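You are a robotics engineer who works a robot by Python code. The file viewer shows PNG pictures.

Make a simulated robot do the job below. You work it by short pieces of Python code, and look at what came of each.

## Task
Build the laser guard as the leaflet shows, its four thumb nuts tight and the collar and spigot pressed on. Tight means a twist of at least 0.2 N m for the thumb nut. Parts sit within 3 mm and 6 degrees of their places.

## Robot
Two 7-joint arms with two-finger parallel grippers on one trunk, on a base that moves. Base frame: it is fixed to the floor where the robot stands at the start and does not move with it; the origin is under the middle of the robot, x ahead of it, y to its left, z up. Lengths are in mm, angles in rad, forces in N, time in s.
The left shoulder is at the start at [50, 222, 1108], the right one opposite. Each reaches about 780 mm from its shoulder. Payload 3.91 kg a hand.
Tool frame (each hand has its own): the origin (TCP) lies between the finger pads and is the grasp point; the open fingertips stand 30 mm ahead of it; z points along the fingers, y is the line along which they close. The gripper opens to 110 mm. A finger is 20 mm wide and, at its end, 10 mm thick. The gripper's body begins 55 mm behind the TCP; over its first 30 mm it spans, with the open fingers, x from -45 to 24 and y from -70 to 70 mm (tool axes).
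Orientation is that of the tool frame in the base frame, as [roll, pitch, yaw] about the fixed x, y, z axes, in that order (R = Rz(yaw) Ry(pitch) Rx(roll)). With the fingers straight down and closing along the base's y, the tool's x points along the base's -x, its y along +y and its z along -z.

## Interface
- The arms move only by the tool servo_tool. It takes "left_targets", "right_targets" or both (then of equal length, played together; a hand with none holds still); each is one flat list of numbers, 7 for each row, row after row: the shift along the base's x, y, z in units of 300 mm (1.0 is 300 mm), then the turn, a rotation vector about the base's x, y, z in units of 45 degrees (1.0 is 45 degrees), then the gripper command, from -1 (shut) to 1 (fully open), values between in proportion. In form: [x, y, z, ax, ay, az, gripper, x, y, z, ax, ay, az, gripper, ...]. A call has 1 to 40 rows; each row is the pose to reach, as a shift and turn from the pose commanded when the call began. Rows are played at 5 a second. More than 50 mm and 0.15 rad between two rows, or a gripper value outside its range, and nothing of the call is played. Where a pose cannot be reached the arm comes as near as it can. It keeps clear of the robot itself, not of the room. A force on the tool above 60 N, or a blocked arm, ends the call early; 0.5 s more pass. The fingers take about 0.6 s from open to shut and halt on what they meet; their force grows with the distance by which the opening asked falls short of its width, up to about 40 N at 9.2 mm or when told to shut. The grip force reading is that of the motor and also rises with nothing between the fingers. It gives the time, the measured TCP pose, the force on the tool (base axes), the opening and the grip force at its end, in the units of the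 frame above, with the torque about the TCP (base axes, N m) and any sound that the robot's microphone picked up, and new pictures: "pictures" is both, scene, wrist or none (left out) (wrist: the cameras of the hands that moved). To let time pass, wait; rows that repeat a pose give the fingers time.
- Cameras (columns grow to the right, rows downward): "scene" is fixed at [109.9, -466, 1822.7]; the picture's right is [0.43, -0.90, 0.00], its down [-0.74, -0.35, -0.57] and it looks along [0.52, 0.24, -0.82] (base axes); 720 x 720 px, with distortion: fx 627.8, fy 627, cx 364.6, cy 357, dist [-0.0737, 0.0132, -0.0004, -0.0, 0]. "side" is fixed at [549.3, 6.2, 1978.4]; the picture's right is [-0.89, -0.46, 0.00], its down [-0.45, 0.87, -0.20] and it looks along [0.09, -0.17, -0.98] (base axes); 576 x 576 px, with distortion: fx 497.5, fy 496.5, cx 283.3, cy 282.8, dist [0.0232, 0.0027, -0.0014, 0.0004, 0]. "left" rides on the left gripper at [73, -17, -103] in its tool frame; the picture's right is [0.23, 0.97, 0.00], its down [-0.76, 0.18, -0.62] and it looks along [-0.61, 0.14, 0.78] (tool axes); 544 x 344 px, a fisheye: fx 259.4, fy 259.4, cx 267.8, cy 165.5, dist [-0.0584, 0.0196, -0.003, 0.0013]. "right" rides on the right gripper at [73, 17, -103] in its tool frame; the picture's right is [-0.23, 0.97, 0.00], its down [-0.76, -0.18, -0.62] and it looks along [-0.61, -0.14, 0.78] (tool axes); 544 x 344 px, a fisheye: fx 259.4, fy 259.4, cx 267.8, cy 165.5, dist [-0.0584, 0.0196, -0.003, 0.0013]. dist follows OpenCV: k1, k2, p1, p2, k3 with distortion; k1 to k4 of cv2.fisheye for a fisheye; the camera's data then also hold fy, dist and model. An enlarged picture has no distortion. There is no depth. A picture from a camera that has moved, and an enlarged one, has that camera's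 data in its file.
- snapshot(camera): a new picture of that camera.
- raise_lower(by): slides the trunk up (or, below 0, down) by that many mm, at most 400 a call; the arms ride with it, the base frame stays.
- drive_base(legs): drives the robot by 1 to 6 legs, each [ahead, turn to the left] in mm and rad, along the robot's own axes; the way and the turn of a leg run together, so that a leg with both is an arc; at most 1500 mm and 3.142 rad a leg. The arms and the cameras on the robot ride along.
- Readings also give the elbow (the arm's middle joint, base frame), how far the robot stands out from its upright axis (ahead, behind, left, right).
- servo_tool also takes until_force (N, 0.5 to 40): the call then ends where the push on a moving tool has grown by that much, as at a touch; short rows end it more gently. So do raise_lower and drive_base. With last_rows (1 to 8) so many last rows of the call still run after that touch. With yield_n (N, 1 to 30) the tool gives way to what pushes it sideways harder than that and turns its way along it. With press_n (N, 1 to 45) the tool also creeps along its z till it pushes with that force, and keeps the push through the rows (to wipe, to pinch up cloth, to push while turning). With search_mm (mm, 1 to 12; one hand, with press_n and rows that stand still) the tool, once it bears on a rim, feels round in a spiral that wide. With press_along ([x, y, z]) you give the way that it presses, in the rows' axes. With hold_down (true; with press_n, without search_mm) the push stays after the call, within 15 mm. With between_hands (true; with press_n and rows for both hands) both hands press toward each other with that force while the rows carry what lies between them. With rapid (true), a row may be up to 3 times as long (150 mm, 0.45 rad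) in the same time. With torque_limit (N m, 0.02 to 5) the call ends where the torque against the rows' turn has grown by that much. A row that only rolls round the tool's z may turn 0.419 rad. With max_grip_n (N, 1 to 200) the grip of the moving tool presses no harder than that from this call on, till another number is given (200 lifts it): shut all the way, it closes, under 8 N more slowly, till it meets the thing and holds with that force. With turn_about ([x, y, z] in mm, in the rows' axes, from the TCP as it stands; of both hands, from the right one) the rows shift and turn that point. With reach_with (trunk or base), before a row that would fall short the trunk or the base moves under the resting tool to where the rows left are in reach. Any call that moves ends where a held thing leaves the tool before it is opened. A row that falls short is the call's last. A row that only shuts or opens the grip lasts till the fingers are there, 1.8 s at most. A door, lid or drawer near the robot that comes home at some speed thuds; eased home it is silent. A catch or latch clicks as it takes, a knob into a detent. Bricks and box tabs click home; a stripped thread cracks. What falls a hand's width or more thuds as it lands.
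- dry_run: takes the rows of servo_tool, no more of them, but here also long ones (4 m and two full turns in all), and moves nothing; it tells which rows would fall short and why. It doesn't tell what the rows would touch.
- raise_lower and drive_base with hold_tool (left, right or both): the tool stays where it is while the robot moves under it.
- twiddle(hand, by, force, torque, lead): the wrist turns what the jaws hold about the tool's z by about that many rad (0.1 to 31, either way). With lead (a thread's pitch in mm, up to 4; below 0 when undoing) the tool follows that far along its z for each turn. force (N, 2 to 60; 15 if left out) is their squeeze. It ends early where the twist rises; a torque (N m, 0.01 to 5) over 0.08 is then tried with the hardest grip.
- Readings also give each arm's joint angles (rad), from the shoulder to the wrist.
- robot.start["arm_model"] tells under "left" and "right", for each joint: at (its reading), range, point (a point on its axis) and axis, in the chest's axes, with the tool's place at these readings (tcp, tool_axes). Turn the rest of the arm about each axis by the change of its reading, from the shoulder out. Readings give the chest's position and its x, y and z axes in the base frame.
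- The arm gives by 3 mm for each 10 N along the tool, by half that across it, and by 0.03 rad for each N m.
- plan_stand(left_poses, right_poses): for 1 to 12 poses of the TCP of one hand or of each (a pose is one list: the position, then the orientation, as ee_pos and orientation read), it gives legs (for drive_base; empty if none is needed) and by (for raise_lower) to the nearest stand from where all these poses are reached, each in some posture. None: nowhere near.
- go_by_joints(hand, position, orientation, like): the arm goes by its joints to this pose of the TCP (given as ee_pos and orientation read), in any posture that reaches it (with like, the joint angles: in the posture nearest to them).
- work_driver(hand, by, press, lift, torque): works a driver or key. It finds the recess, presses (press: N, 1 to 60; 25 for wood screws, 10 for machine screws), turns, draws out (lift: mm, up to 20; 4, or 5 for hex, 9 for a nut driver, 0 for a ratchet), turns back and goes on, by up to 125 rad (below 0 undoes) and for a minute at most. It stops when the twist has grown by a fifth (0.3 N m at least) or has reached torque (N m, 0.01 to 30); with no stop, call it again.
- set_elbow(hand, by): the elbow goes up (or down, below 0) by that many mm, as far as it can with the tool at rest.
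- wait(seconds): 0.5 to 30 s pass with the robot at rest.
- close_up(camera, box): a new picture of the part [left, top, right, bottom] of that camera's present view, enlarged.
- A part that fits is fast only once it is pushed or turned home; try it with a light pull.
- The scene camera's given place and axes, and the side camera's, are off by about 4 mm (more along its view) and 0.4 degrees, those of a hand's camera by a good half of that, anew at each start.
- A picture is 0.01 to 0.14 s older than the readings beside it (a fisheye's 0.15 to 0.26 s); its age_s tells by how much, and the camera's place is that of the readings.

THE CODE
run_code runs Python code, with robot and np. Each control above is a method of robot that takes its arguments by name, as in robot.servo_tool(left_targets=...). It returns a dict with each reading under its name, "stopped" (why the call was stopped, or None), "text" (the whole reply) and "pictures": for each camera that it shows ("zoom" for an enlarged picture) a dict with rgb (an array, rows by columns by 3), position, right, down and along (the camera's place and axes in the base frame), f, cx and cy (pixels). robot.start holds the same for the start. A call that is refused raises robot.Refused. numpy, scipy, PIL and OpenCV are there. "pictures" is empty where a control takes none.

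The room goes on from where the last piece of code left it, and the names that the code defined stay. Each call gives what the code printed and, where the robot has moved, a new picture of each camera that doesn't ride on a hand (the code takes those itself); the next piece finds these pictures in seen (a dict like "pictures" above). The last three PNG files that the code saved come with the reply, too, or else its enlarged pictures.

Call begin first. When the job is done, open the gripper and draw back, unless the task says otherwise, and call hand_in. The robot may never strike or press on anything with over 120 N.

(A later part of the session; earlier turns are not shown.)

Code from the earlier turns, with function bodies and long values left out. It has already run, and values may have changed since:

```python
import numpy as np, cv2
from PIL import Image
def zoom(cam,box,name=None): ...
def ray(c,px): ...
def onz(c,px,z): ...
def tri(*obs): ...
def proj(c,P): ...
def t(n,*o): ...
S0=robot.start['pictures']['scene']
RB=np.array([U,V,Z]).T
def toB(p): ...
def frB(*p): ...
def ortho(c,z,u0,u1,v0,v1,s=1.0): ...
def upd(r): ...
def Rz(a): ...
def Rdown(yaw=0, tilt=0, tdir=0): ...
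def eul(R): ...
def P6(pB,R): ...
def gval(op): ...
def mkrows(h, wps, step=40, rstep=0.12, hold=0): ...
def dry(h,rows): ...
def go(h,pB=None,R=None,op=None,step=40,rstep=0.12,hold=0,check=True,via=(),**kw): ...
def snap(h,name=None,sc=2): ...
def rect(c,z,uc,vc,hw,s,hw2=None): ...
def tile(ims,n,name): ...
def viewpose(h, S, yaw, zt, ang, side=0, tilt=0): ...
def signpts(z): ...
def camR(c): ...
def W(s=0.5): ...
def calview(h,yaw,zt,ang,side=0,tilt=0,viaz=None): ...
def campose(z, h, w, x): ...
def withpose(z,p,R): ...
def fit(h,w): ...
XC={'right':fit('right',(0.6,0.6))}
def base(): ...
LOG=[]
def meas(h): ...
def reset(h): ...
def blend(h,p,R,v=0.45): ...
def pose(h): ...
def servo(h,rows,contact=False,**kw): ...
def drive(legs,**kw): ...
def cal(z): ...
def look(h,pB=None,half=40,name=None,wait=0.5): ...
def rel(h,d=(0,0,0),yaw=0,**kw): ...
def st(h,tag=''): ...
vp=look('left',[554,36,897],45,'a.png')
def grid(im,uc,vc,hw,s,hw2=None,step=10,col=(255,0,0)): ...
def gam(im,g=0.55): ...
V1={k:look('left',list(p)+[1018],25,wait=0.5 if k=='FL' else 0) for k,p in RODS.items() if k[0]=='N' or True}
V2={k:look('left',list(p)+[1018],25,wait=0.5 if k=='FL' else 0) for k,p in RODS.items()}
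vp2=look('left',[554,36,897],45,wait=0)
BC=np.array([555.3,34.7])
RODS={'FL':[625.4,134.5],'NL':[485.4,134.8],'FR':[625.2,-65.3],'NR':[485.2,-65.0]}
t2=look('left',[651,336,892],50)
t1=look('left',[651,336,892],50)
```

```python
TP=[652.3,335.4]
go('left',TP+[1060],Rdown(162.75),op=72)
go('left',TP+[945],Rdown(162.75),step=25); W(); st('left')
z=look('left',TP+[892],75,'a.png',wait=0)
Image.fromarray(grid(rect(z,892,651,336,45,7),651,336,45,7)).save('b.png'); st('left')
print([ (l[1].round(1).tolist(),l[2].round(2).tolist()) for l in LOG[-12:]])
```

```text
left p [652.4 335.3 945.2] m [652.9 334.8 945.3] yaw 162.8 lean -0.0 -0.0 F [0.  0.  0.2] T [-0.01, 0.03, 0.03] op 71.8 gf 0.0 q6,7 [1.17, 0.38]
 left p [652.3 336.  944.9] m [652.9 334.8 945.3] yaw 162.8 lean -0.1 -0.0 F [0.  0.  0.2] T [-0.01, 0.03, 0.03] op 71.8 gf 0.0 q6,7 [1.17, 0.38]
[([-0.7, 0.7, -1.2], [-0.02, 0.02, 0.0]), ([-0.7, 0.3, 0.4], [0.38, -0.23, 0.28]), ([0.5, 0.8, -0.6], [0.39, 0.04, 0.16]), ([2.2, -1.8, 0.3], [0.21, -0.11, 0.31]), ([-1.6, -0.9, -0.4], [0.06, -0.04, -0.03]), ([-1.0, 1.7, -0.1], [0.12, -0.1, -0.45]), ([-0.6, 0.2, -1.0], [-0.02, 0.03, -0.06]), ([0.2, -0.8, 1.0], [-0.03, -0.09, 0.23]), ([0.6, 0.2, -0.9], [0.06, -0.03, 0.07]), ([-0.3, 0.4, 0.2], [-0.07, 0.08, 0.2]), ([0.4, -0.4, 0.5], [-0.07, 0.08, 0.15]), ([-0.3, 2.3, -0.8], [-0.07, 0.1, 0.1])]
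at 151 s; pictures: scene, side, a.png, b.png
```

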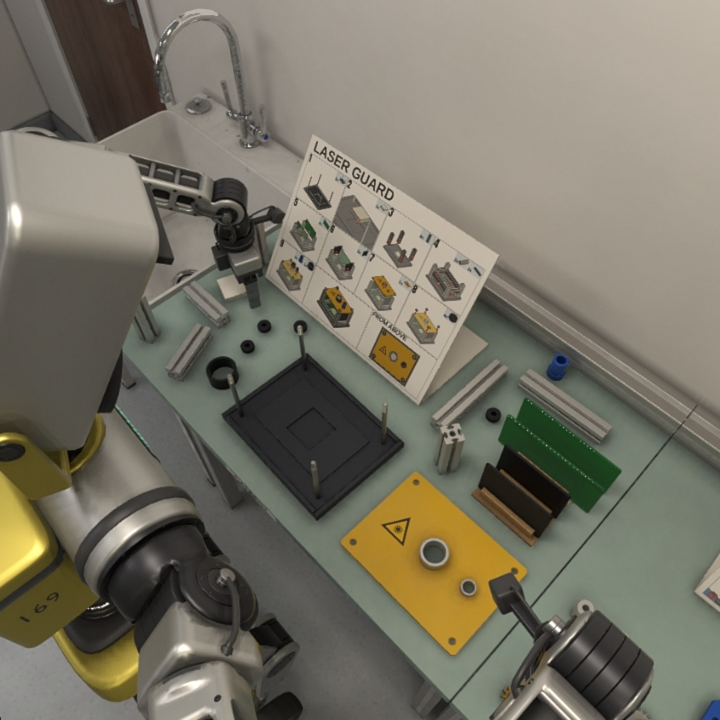

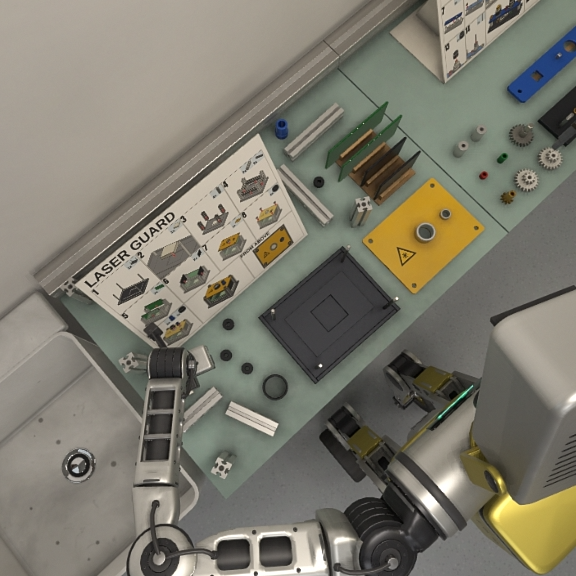

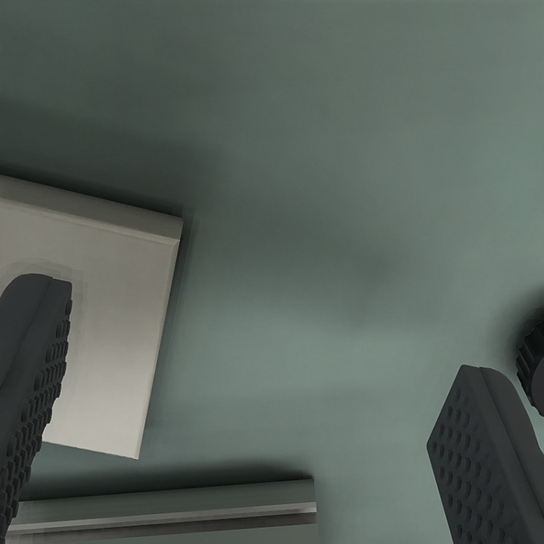

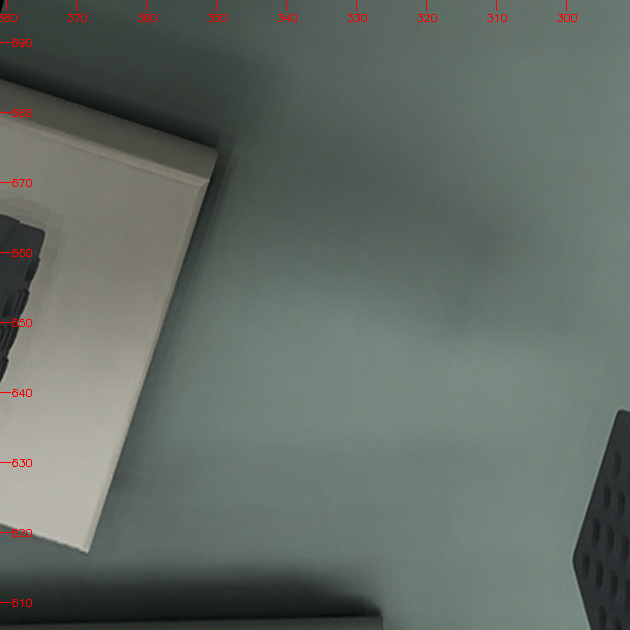

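```python
go('left',[640,375,1060],Rdown(162.75),via=[([652,335,1000],None)])
t1=look('left',[652,386,892],50)
Image.fromarray(grid(rect(t1,892,652,386,45,7),652,386,45,7)).save('a.png')
c=look('left',name='b.png',wait=0); st('left')
def diffview(cam,ref,name):
    c=robot.snapshot(camera=cam)['pictures'][cam]
    a=cv2.cvtColor(ref['rgb'],cv2.COLOR_RGB2GRAY); b=cv2.cvtColor(c['rgb'],cv2.COLOR_RGB2GRAY)
    Image.fromarray(np.dstack([a,b,b])).resize((1000,1000),Image.LANCZOS).save(name)
diffview('scene',S0,'c.png')
```

```text
left p [ 640.   375.1 1059.5] m [ 640.7  375.7 1059.5] yaw 162.6 lean -0.0 -0.1 F [0.5 0.4 0.1] T [0.05, 0.02, 0.03] op 71.8 gf 0.0 q6,7 [1.49, 0.26]
at 153 s; pictures: scene, side, a.png, b.png, c.png
```

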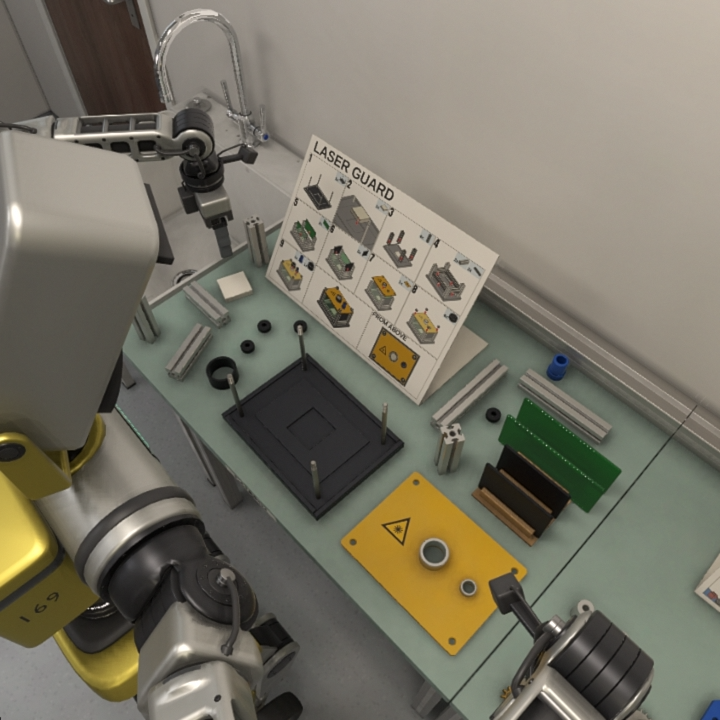

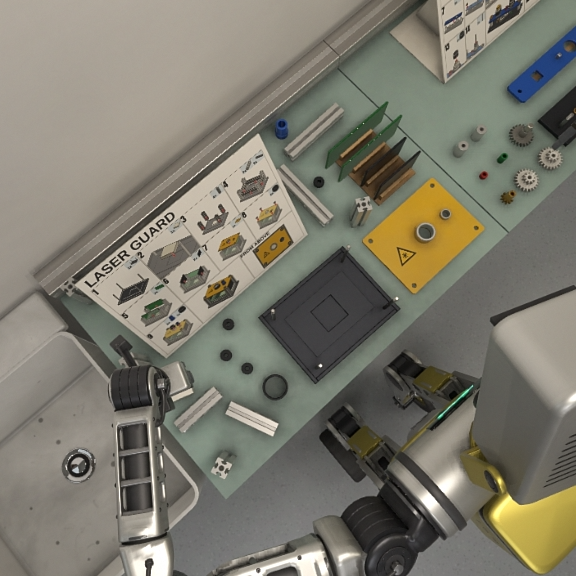

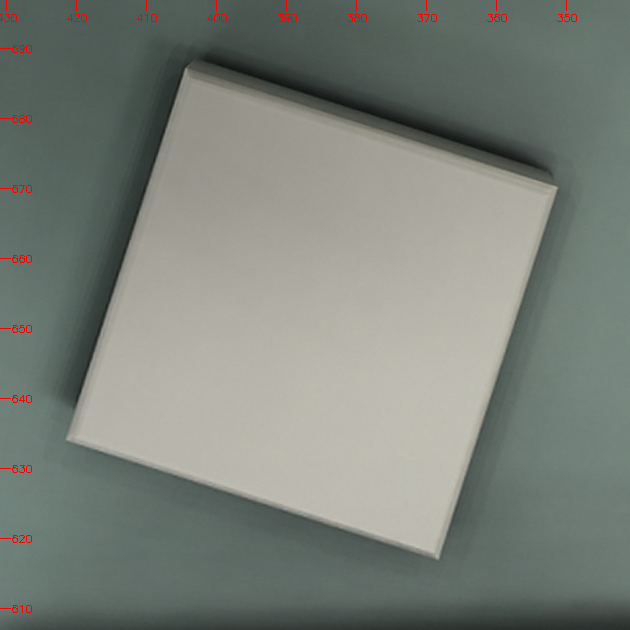

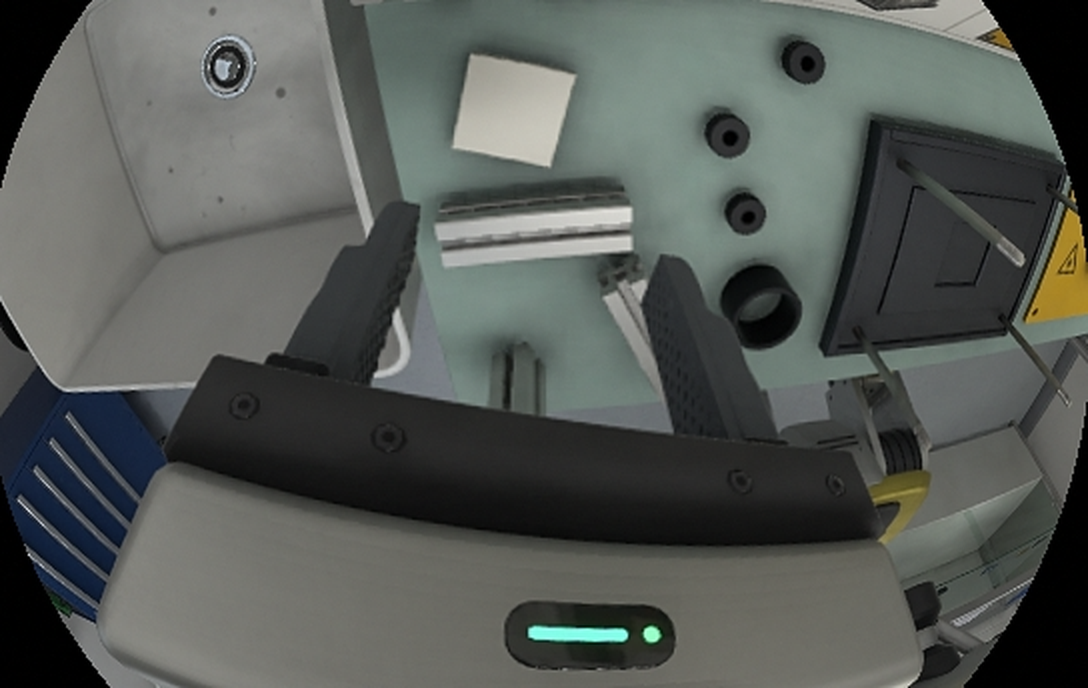

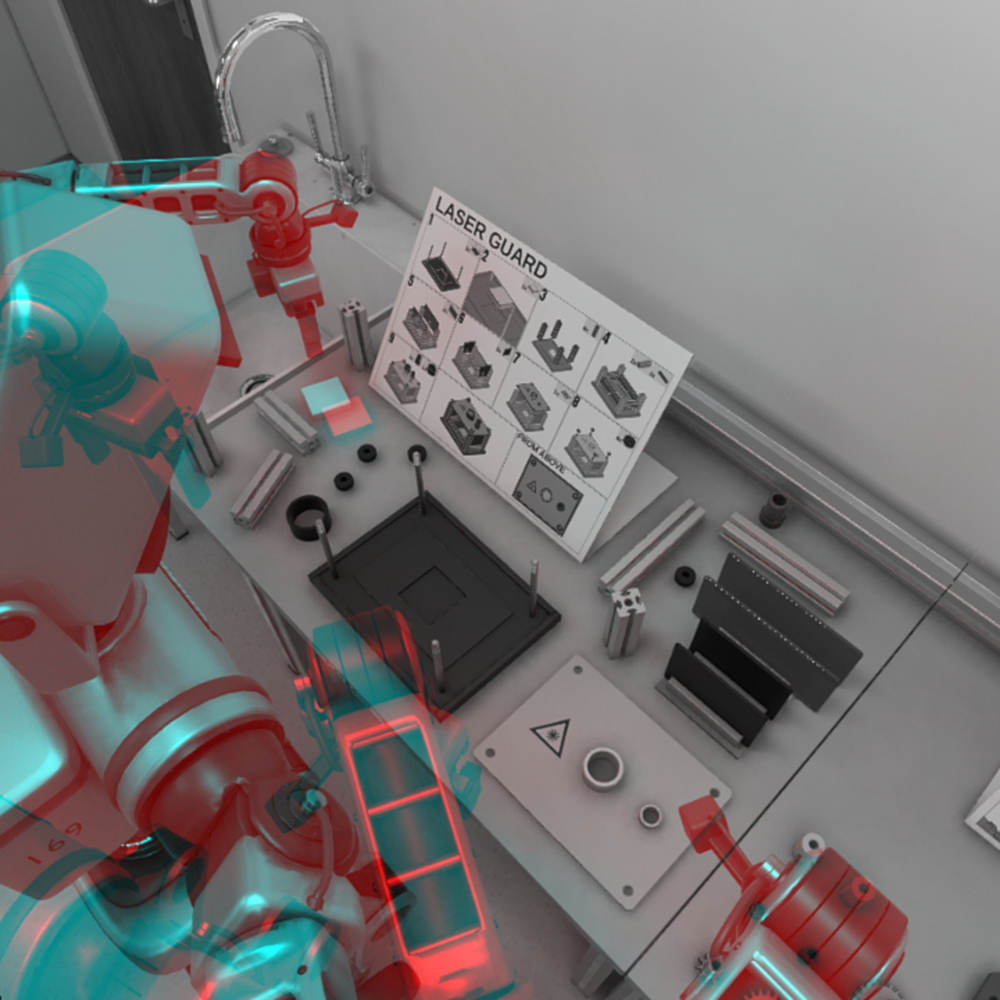

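```python
TP=[652.1,386.4]
go('left',TP+[1040],Rdown(162.4),op=72)
go('left',TP+[945],Rdown(162.4),step=25); W(); st('left')
z=look('left',TP+[892],75,'a.png',wait=0)
Image.fromarray(grid(rect(z,892,652,386,45,7),652,386,45,7)).save('b.png'); st('left')
```

```text
left p [652.5 386.3 945.2] m [653.4 386.2 945.4] yaw 162.4 lean 0.0 -0.0 F [ 0.9 -0.3  0.7] T [0.0, 0.0, -0.01] op 71.8 gf 0.0 q6,7 [1.22, 0.22]
 left p [652.5 386.  945.1] m [653.4 386.2 945.4] yaw 162.4 lean 0.0 -0.1 F [ 0.9 -0.3  0.7] T [0.0, 0.0, -0.01] op 71.8 gf 0.0 q6,7 [1.22, 0.22]
at 155 s; pictures: scene, side, a.png, b.png
```

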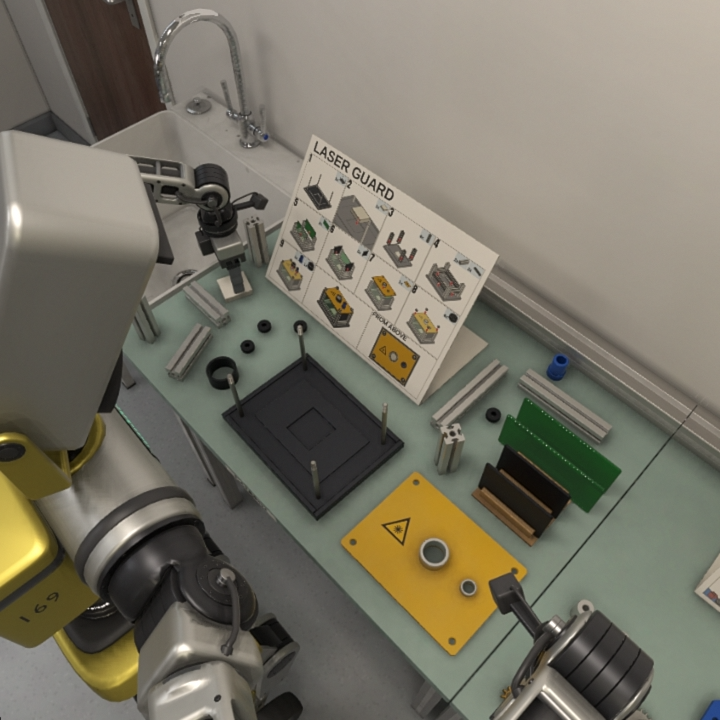

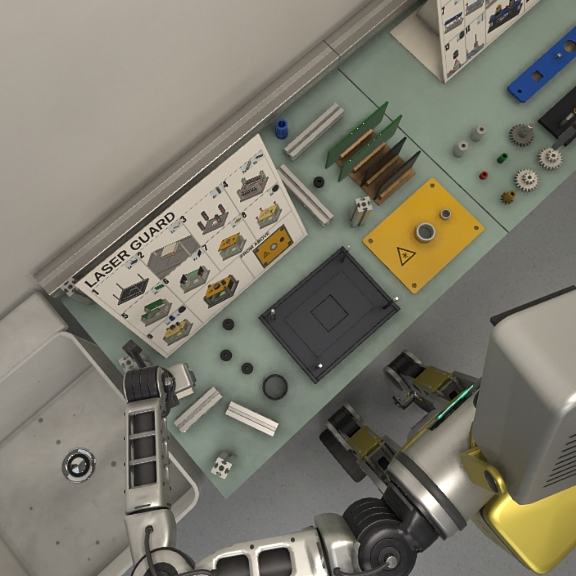

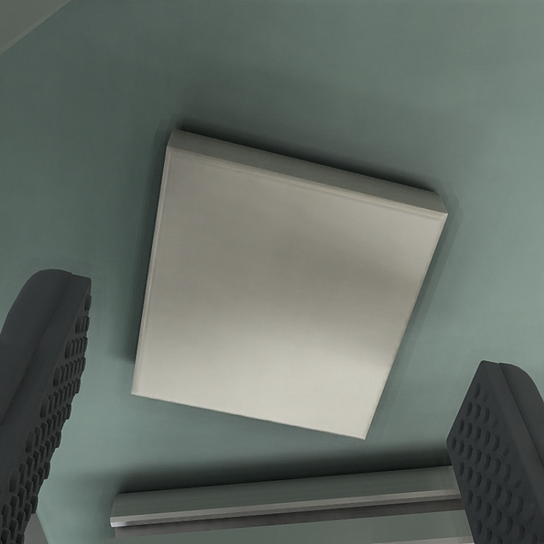

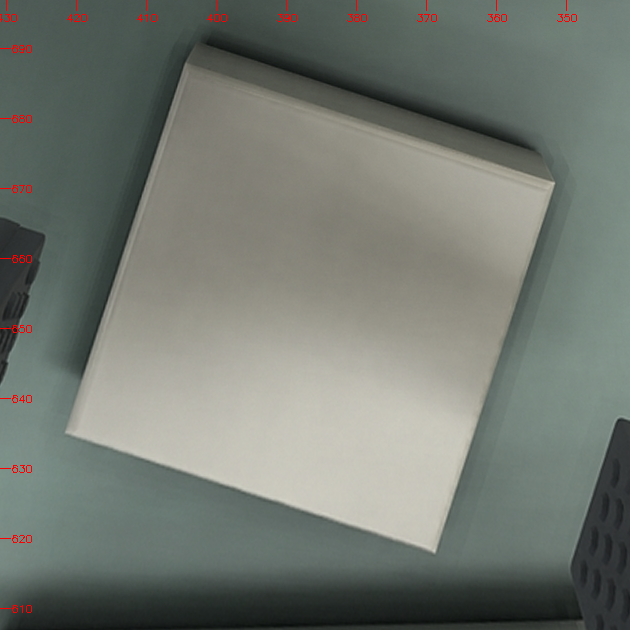

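```python
def grip(h,f=None,op=0,**kw):
    if f: kw['max_grip_n']=f
    r=servo(h,[[0,0,0,0,0,0,gval(op)]]*2,contact=True,**kw); return r
go('left',[652.6,386.5,915.5],Rdown(162.3),step=8,until_force=6); st('left')
grip('left',20); W(); st('left','grip')
rel('left',[0,0,25],step=8); rel('left',[0,0,125]); W(); st('left')
def inhand(h,pt,half=70,name=None,wait=0.5):
    p,R=pose(h); return look(h,toB(p+R@np.array(pt,float)),half,name,wait)
def rectT(c,zt,hw,s,x0=0,y0=0):
    # rectify on the tool plane z=zt; picture up = tool +x, right = tool +y
    xs=x0+hw-(np.arange(int(2*hw*s))+.5)/s; ys=y0-hw+(np.arange(int(2*hw*s))+.5)/s
    XX,YY=np.meshgrid(xs,ys,indexing='ij')
    P=np.stack([XX,YY,np.full_like(XX,zt)],-1).reshape(-1,3)@c['tR'].T+c['tp']
    px=proj(c,P).reshape(len(xs),len(ys),2).astype(np.float32)
    return cv2.remap(c['rgb'],px[...,0],px[...,1],cv2.INTER_CUBIC)
def overlayT(c,segs,col=(255,0,0),im=None,sc=1):
    im=(cv2.resize(c['rgb'],None,fx=sc,fy=sc,interpolation=cv2.INTER_CUBIC) if im is None else im).copy()
    for a in segs:
        px=(np.atleast_2d(proj(c,np.array(a,float)@c['tR'].T+c['tp']))+.5)*sc-.5
        cv2.polylines(im,[np.round(px*16).astype(np.int32)],False,col,1,cv2.LINE_AA,4)
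    return im
def sq(hx,hy,z,x0=0,y0=0): return [[x0+a*hx,y0+b*hy,z] for a,b in ((1,1),(1,-1),(-1,-1),(-1,1),(1,1))]
z=inhand('left',[0,0,23],80)
Image.fromarray(overlayT(z,[sq(28,28,24),sq(28,28,35)],sc=2)).save('a.png')
```

```text
left p [652.7 386.3 915.6] m [652.8 385.7 916. ] yaw 162.3 lean 0.0 -0.0 F [-0.2  0.2  0.6] T [0.01, 0.02, 0.02] op 71.8 gf 0.0 q6,7 [1.15, 0.23]
grip left p [652.7 386.3 915.6] m [652.8 385.7 915.9] yaw 162.3 lean 0.0 -0.0 F [-0.4 -0.1 -0.6] T [-0.01, -0.01, 0.0] op 55.6 gf 19.7 q6,7 [1.15, 0.23]
 left p [ 652.4  386.  1066.3] m [ 652.4  385.2 1066.7] yaw 162.3 lean 0.0 -0.0 F [ 0.6  0.6 -0.6] T [-0.02, 0.0, -0.02] op 55.6 gf 19.9 q6,7 [1.52, 0.2]
at 162 s; pictures: scene, side, a.png
```

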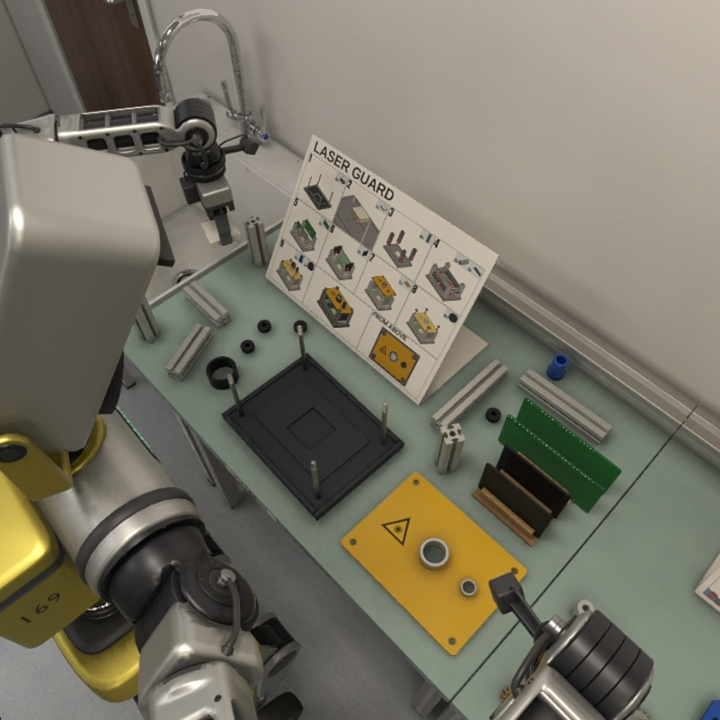

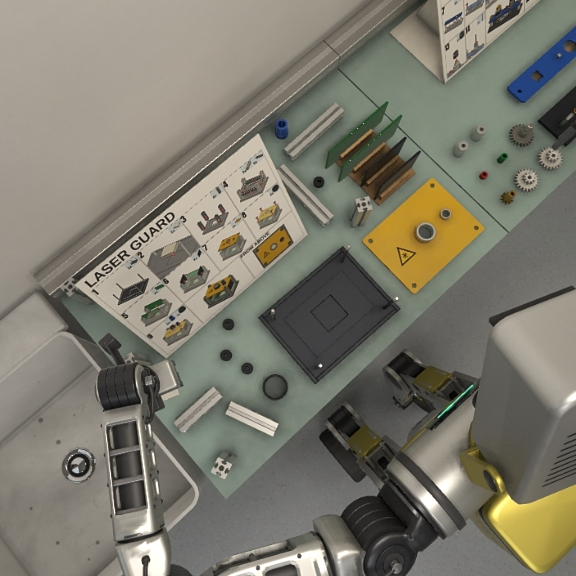

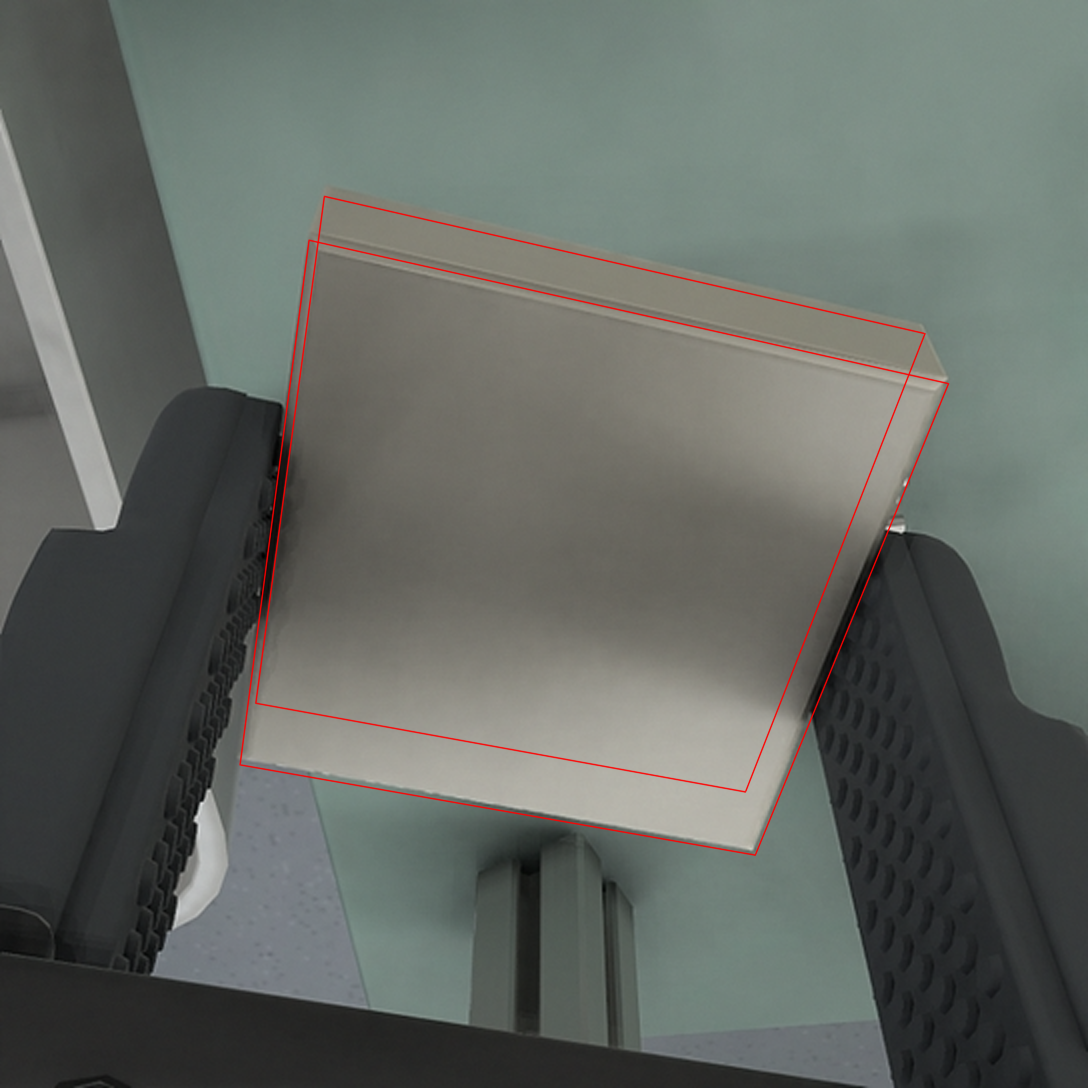

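```python
def overlayB(c,segs,col=(0,255,0),im=None,sc=1):
    im=(cv2.resize(c['rgb'],None,fx=sc,fy=sc,interpolation=cv2.INTER_CUBIC) if im is None else im).copy()
    for a in segs:
        px=(np.atleast_2d(proj(c,np.array(a,float)@RB.T))+.5)*sc-.5
        cv2.polylines(im,[np.round(px*16).astype(np.int32)],False,col,1,cv2.LINE_AA,4)
    return im
go('left',[BC[0]-0.5,BC[1],1085],Rdown(179.9),via=[([640,370,1085],None)],step=30)
go('left',[BC[0]-0.5,BC[1],1000],Rdown(179.9),step=25)
z=look('left',[BC[0]+10,BC[1],899],60); st('left')
z['rgb']=gam(z['rgb'])
Image.fromarray(overlayB(z,[sq(30,30,899.5,*BC)],sc=2)).save('a.png')
```

```text
left p [554.3  35.7 999.6] m [ 552.8   34.9 1000.6] yaw 180.0 lean -0.0 0.2 F [ 0.5 -0.1 -1.7] T [0.02, -0.01, 0.01] op 55.6 gf 19.1 q6,7 [1.16, 1.56]
at 166 s; pictures: scene, side, a.png
```

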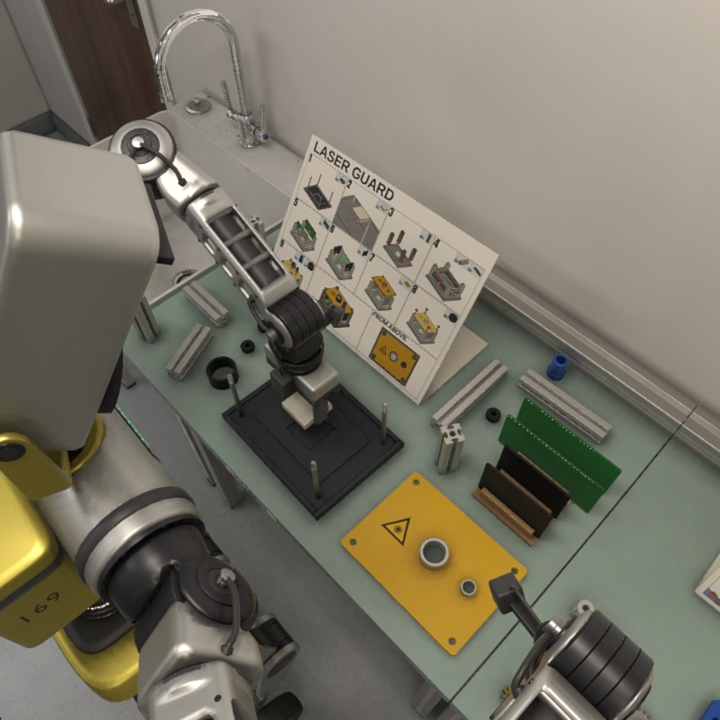

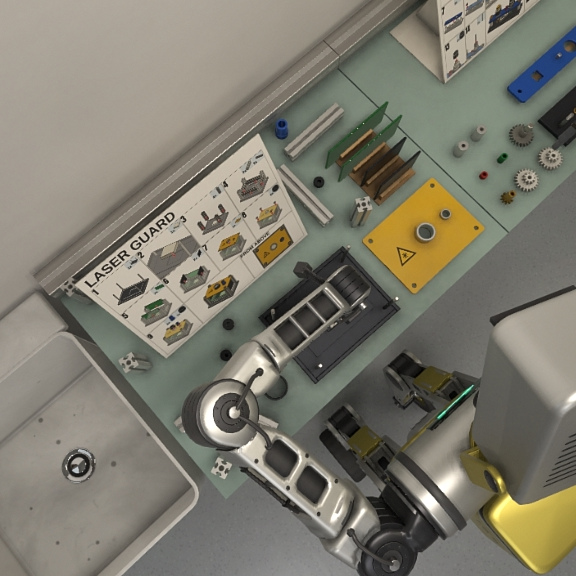

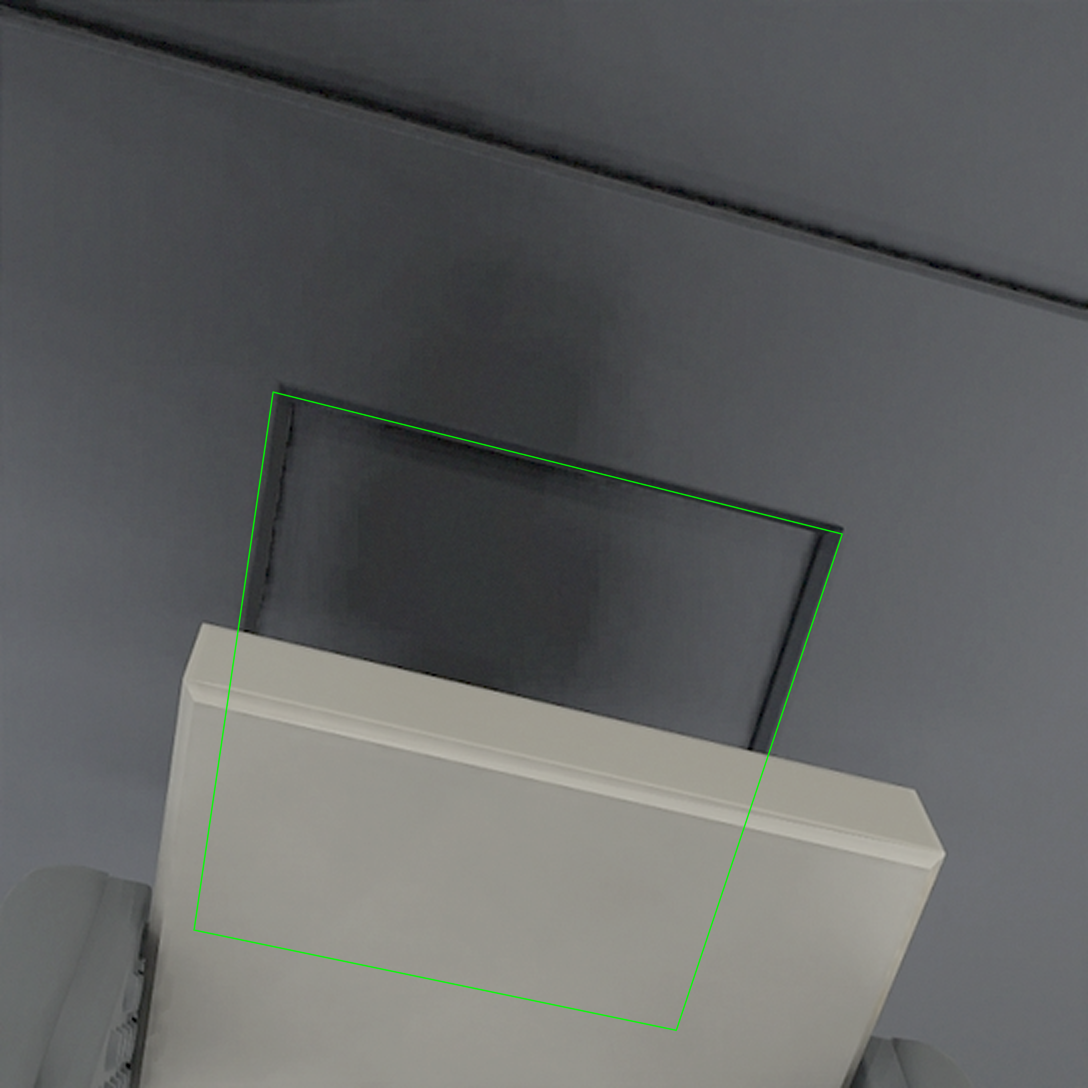

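```python
go('left',[555.3,34.5,940],Rdown(179.9),step=20); W(); st('left')
r=rel('left',[0,0,-14],step=1.0,until_force=5,contact=True); W(); st('left','touch')
z=look('left',[BC[0]+5,BC[1],902],80,wait=0); z['rgb']=gam(z['rgb'])
Image.fromarray(overlayB(z,[sq(30,30,899.5,*BC)],sc=2)).save('a.png'); st('left')
```

```text
left p [555.6  34.3 940.2] m [555.   35.  940.8] yaw 180.0 lean -0.0 -0.0 F [ 0.   0.4 -1.5] T [-0.0, 0.01, -0.01] op 55.6 gf 19.4 q6,7 [1.05, 1.6]
  !! stopped in row 12 (left hand): the force on the tool changed by as much as was asked; the commanded pose now lies on the row's line, as far along as the tool got ["stopped in row 12 (left hand): the force on the tool changed by as much as was asked; the commanded pose now lies on the row's line, as far along as the tool got"]
touch left p [555.5  32.9 933.2] m [555.5  32.9 933.2] yaw -179.9 lean -0.1 -0.1 F [-0.7  0.7 -0.1] T [-0.01, 0.01, 0.02] op 55.6 gf 19.6 q6,7 [1.04, 1.6]
 left p [555.5  33.8 932.9] m [555.5  32.9 933.2] yaw -179.9 lean 0.0 -0.2 F [-0.7  0.7 -0.1] T [-0.01, 0.01, 0.02] op 55.6 gf 19.6 q6,7 [1.04, 1.6]
at 171 s; pictures: scene, side, a.png
```

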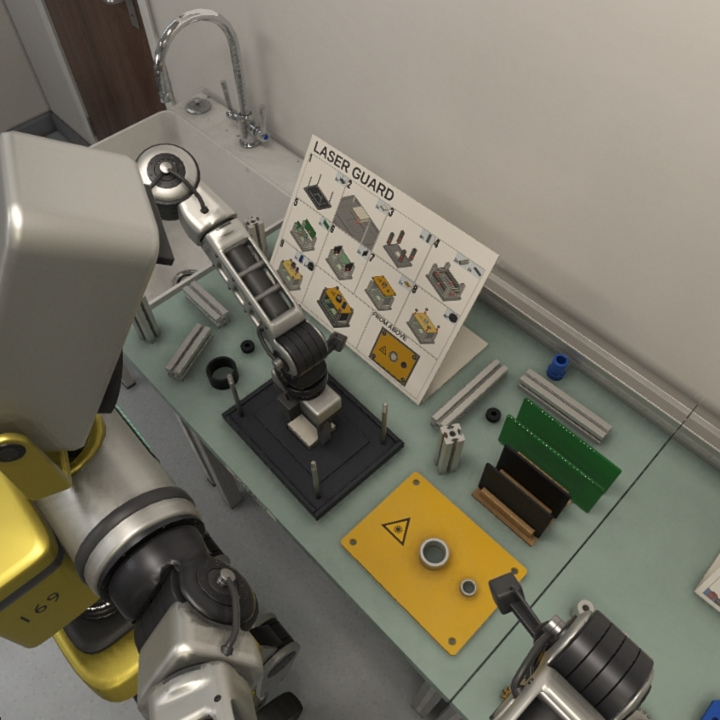

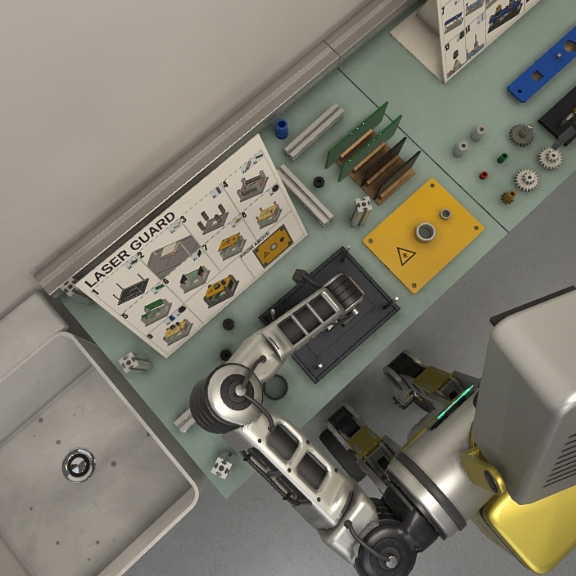

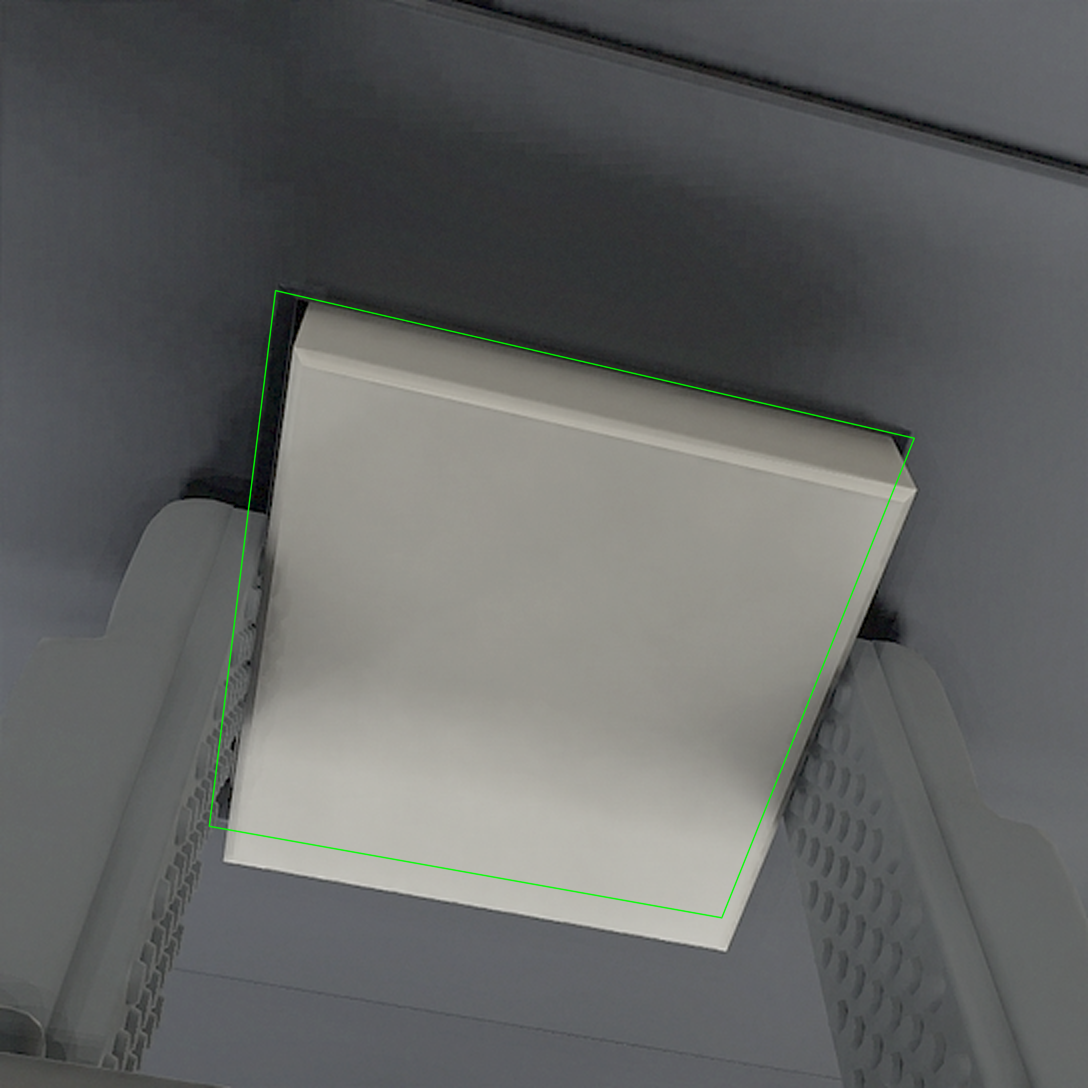

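```python
rel('left',[0,0.6,0.5],contact=True)
r=rel('left',[0,0,-7],step=0.7,until_force=7,contact=True); W(); st('left','touch')
z=look('left',[BC[0]+5,BC[1],902],80,wait=0); z['rgb']=gam(z['rgb'])
Image.fromarray(overlayB(z,[sq(30,30,899.5,*BC)],sc=2)).save('a.png'); st('left')
```

```text
!! stopped in row 7 (left hand): the force on the tool changed by as much as was asked; the commanded pose now lies on the row's line, as far along as the tool got ["stopped in row 7 (left hand): the force on the tool changed by as much as was asked; the commanded pose now lies on the row's line, as far along as the tool got"]
touch left p [556.1  34.4 931.2] m [556.1  34.4 931.2] yaw -179.9 lean -0.1 -0.1 F [-0.1 -1.   0.3] T [0.05, 0.01, 0.01] op 55.6 gf 19.8 q6,7 [1.03, 1.6]
 left p [555.8  34.9 930.5] m [556.1  34.4 931.2] yaw -179.9 lean -0.0 -0.2 F [-0.1 -1.   0.3] T [0.05, 0.01, 0.01] op 55.6 gf 19.8 q6,7 [1.03, 1.6]
at 174 s; pictures: scene, side, a.png
```

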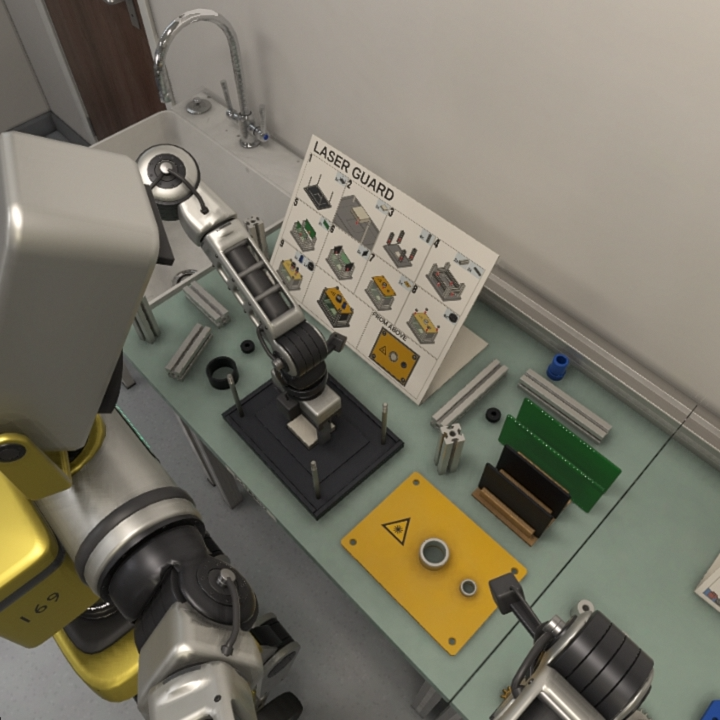

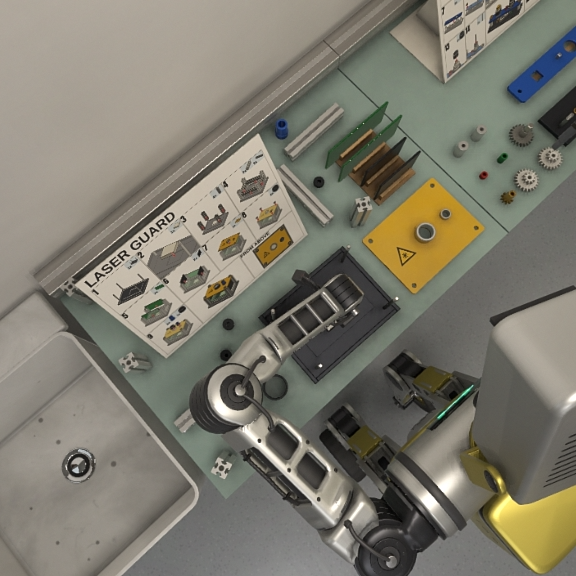

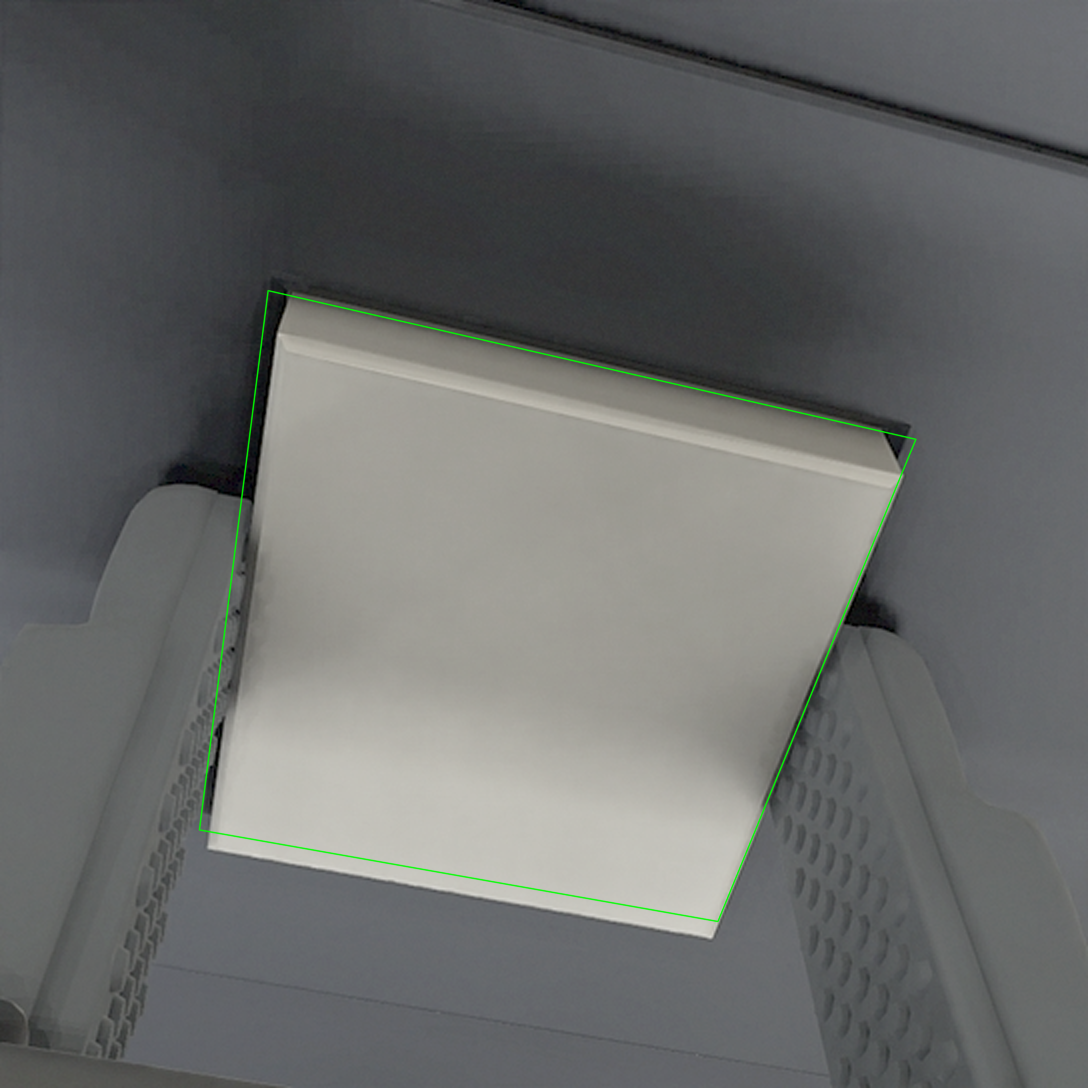

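```python
grip('left',op=70); rel('left',[0,0,20],step=10); rel('left',[0,0,140])
z=look('left',[BC[0],BC[1],902],45)
a=grid(gam(rect(z,907,555,35,40,7)),555,35,40,7)
go('left',[480,395,1110],Rdown(180)); 
b1=look('left',[464,401,991],35)
go('left',[470,390,1110],Rdown(80)); st('left')
b2=look('left',[464,401,991],35)
tile([a]+[grid(rect(t,991,464,400,28,10),464,400,28,10) for t in (b1,b2)],3,'a.png')
```

```text
left p [ 470.1  390.2 1110.3] m [ 470.4  390.6 1110.8] yaw 79.9 lean -0.0 0.1 F [-0.1 -0.7 -0.1] T [-0.01, -0.01, -0.02] op 69.6 gf 0.0 q6,7 [1.93, -1.04]
at 184 s; pictures: scene, side, a.png
```

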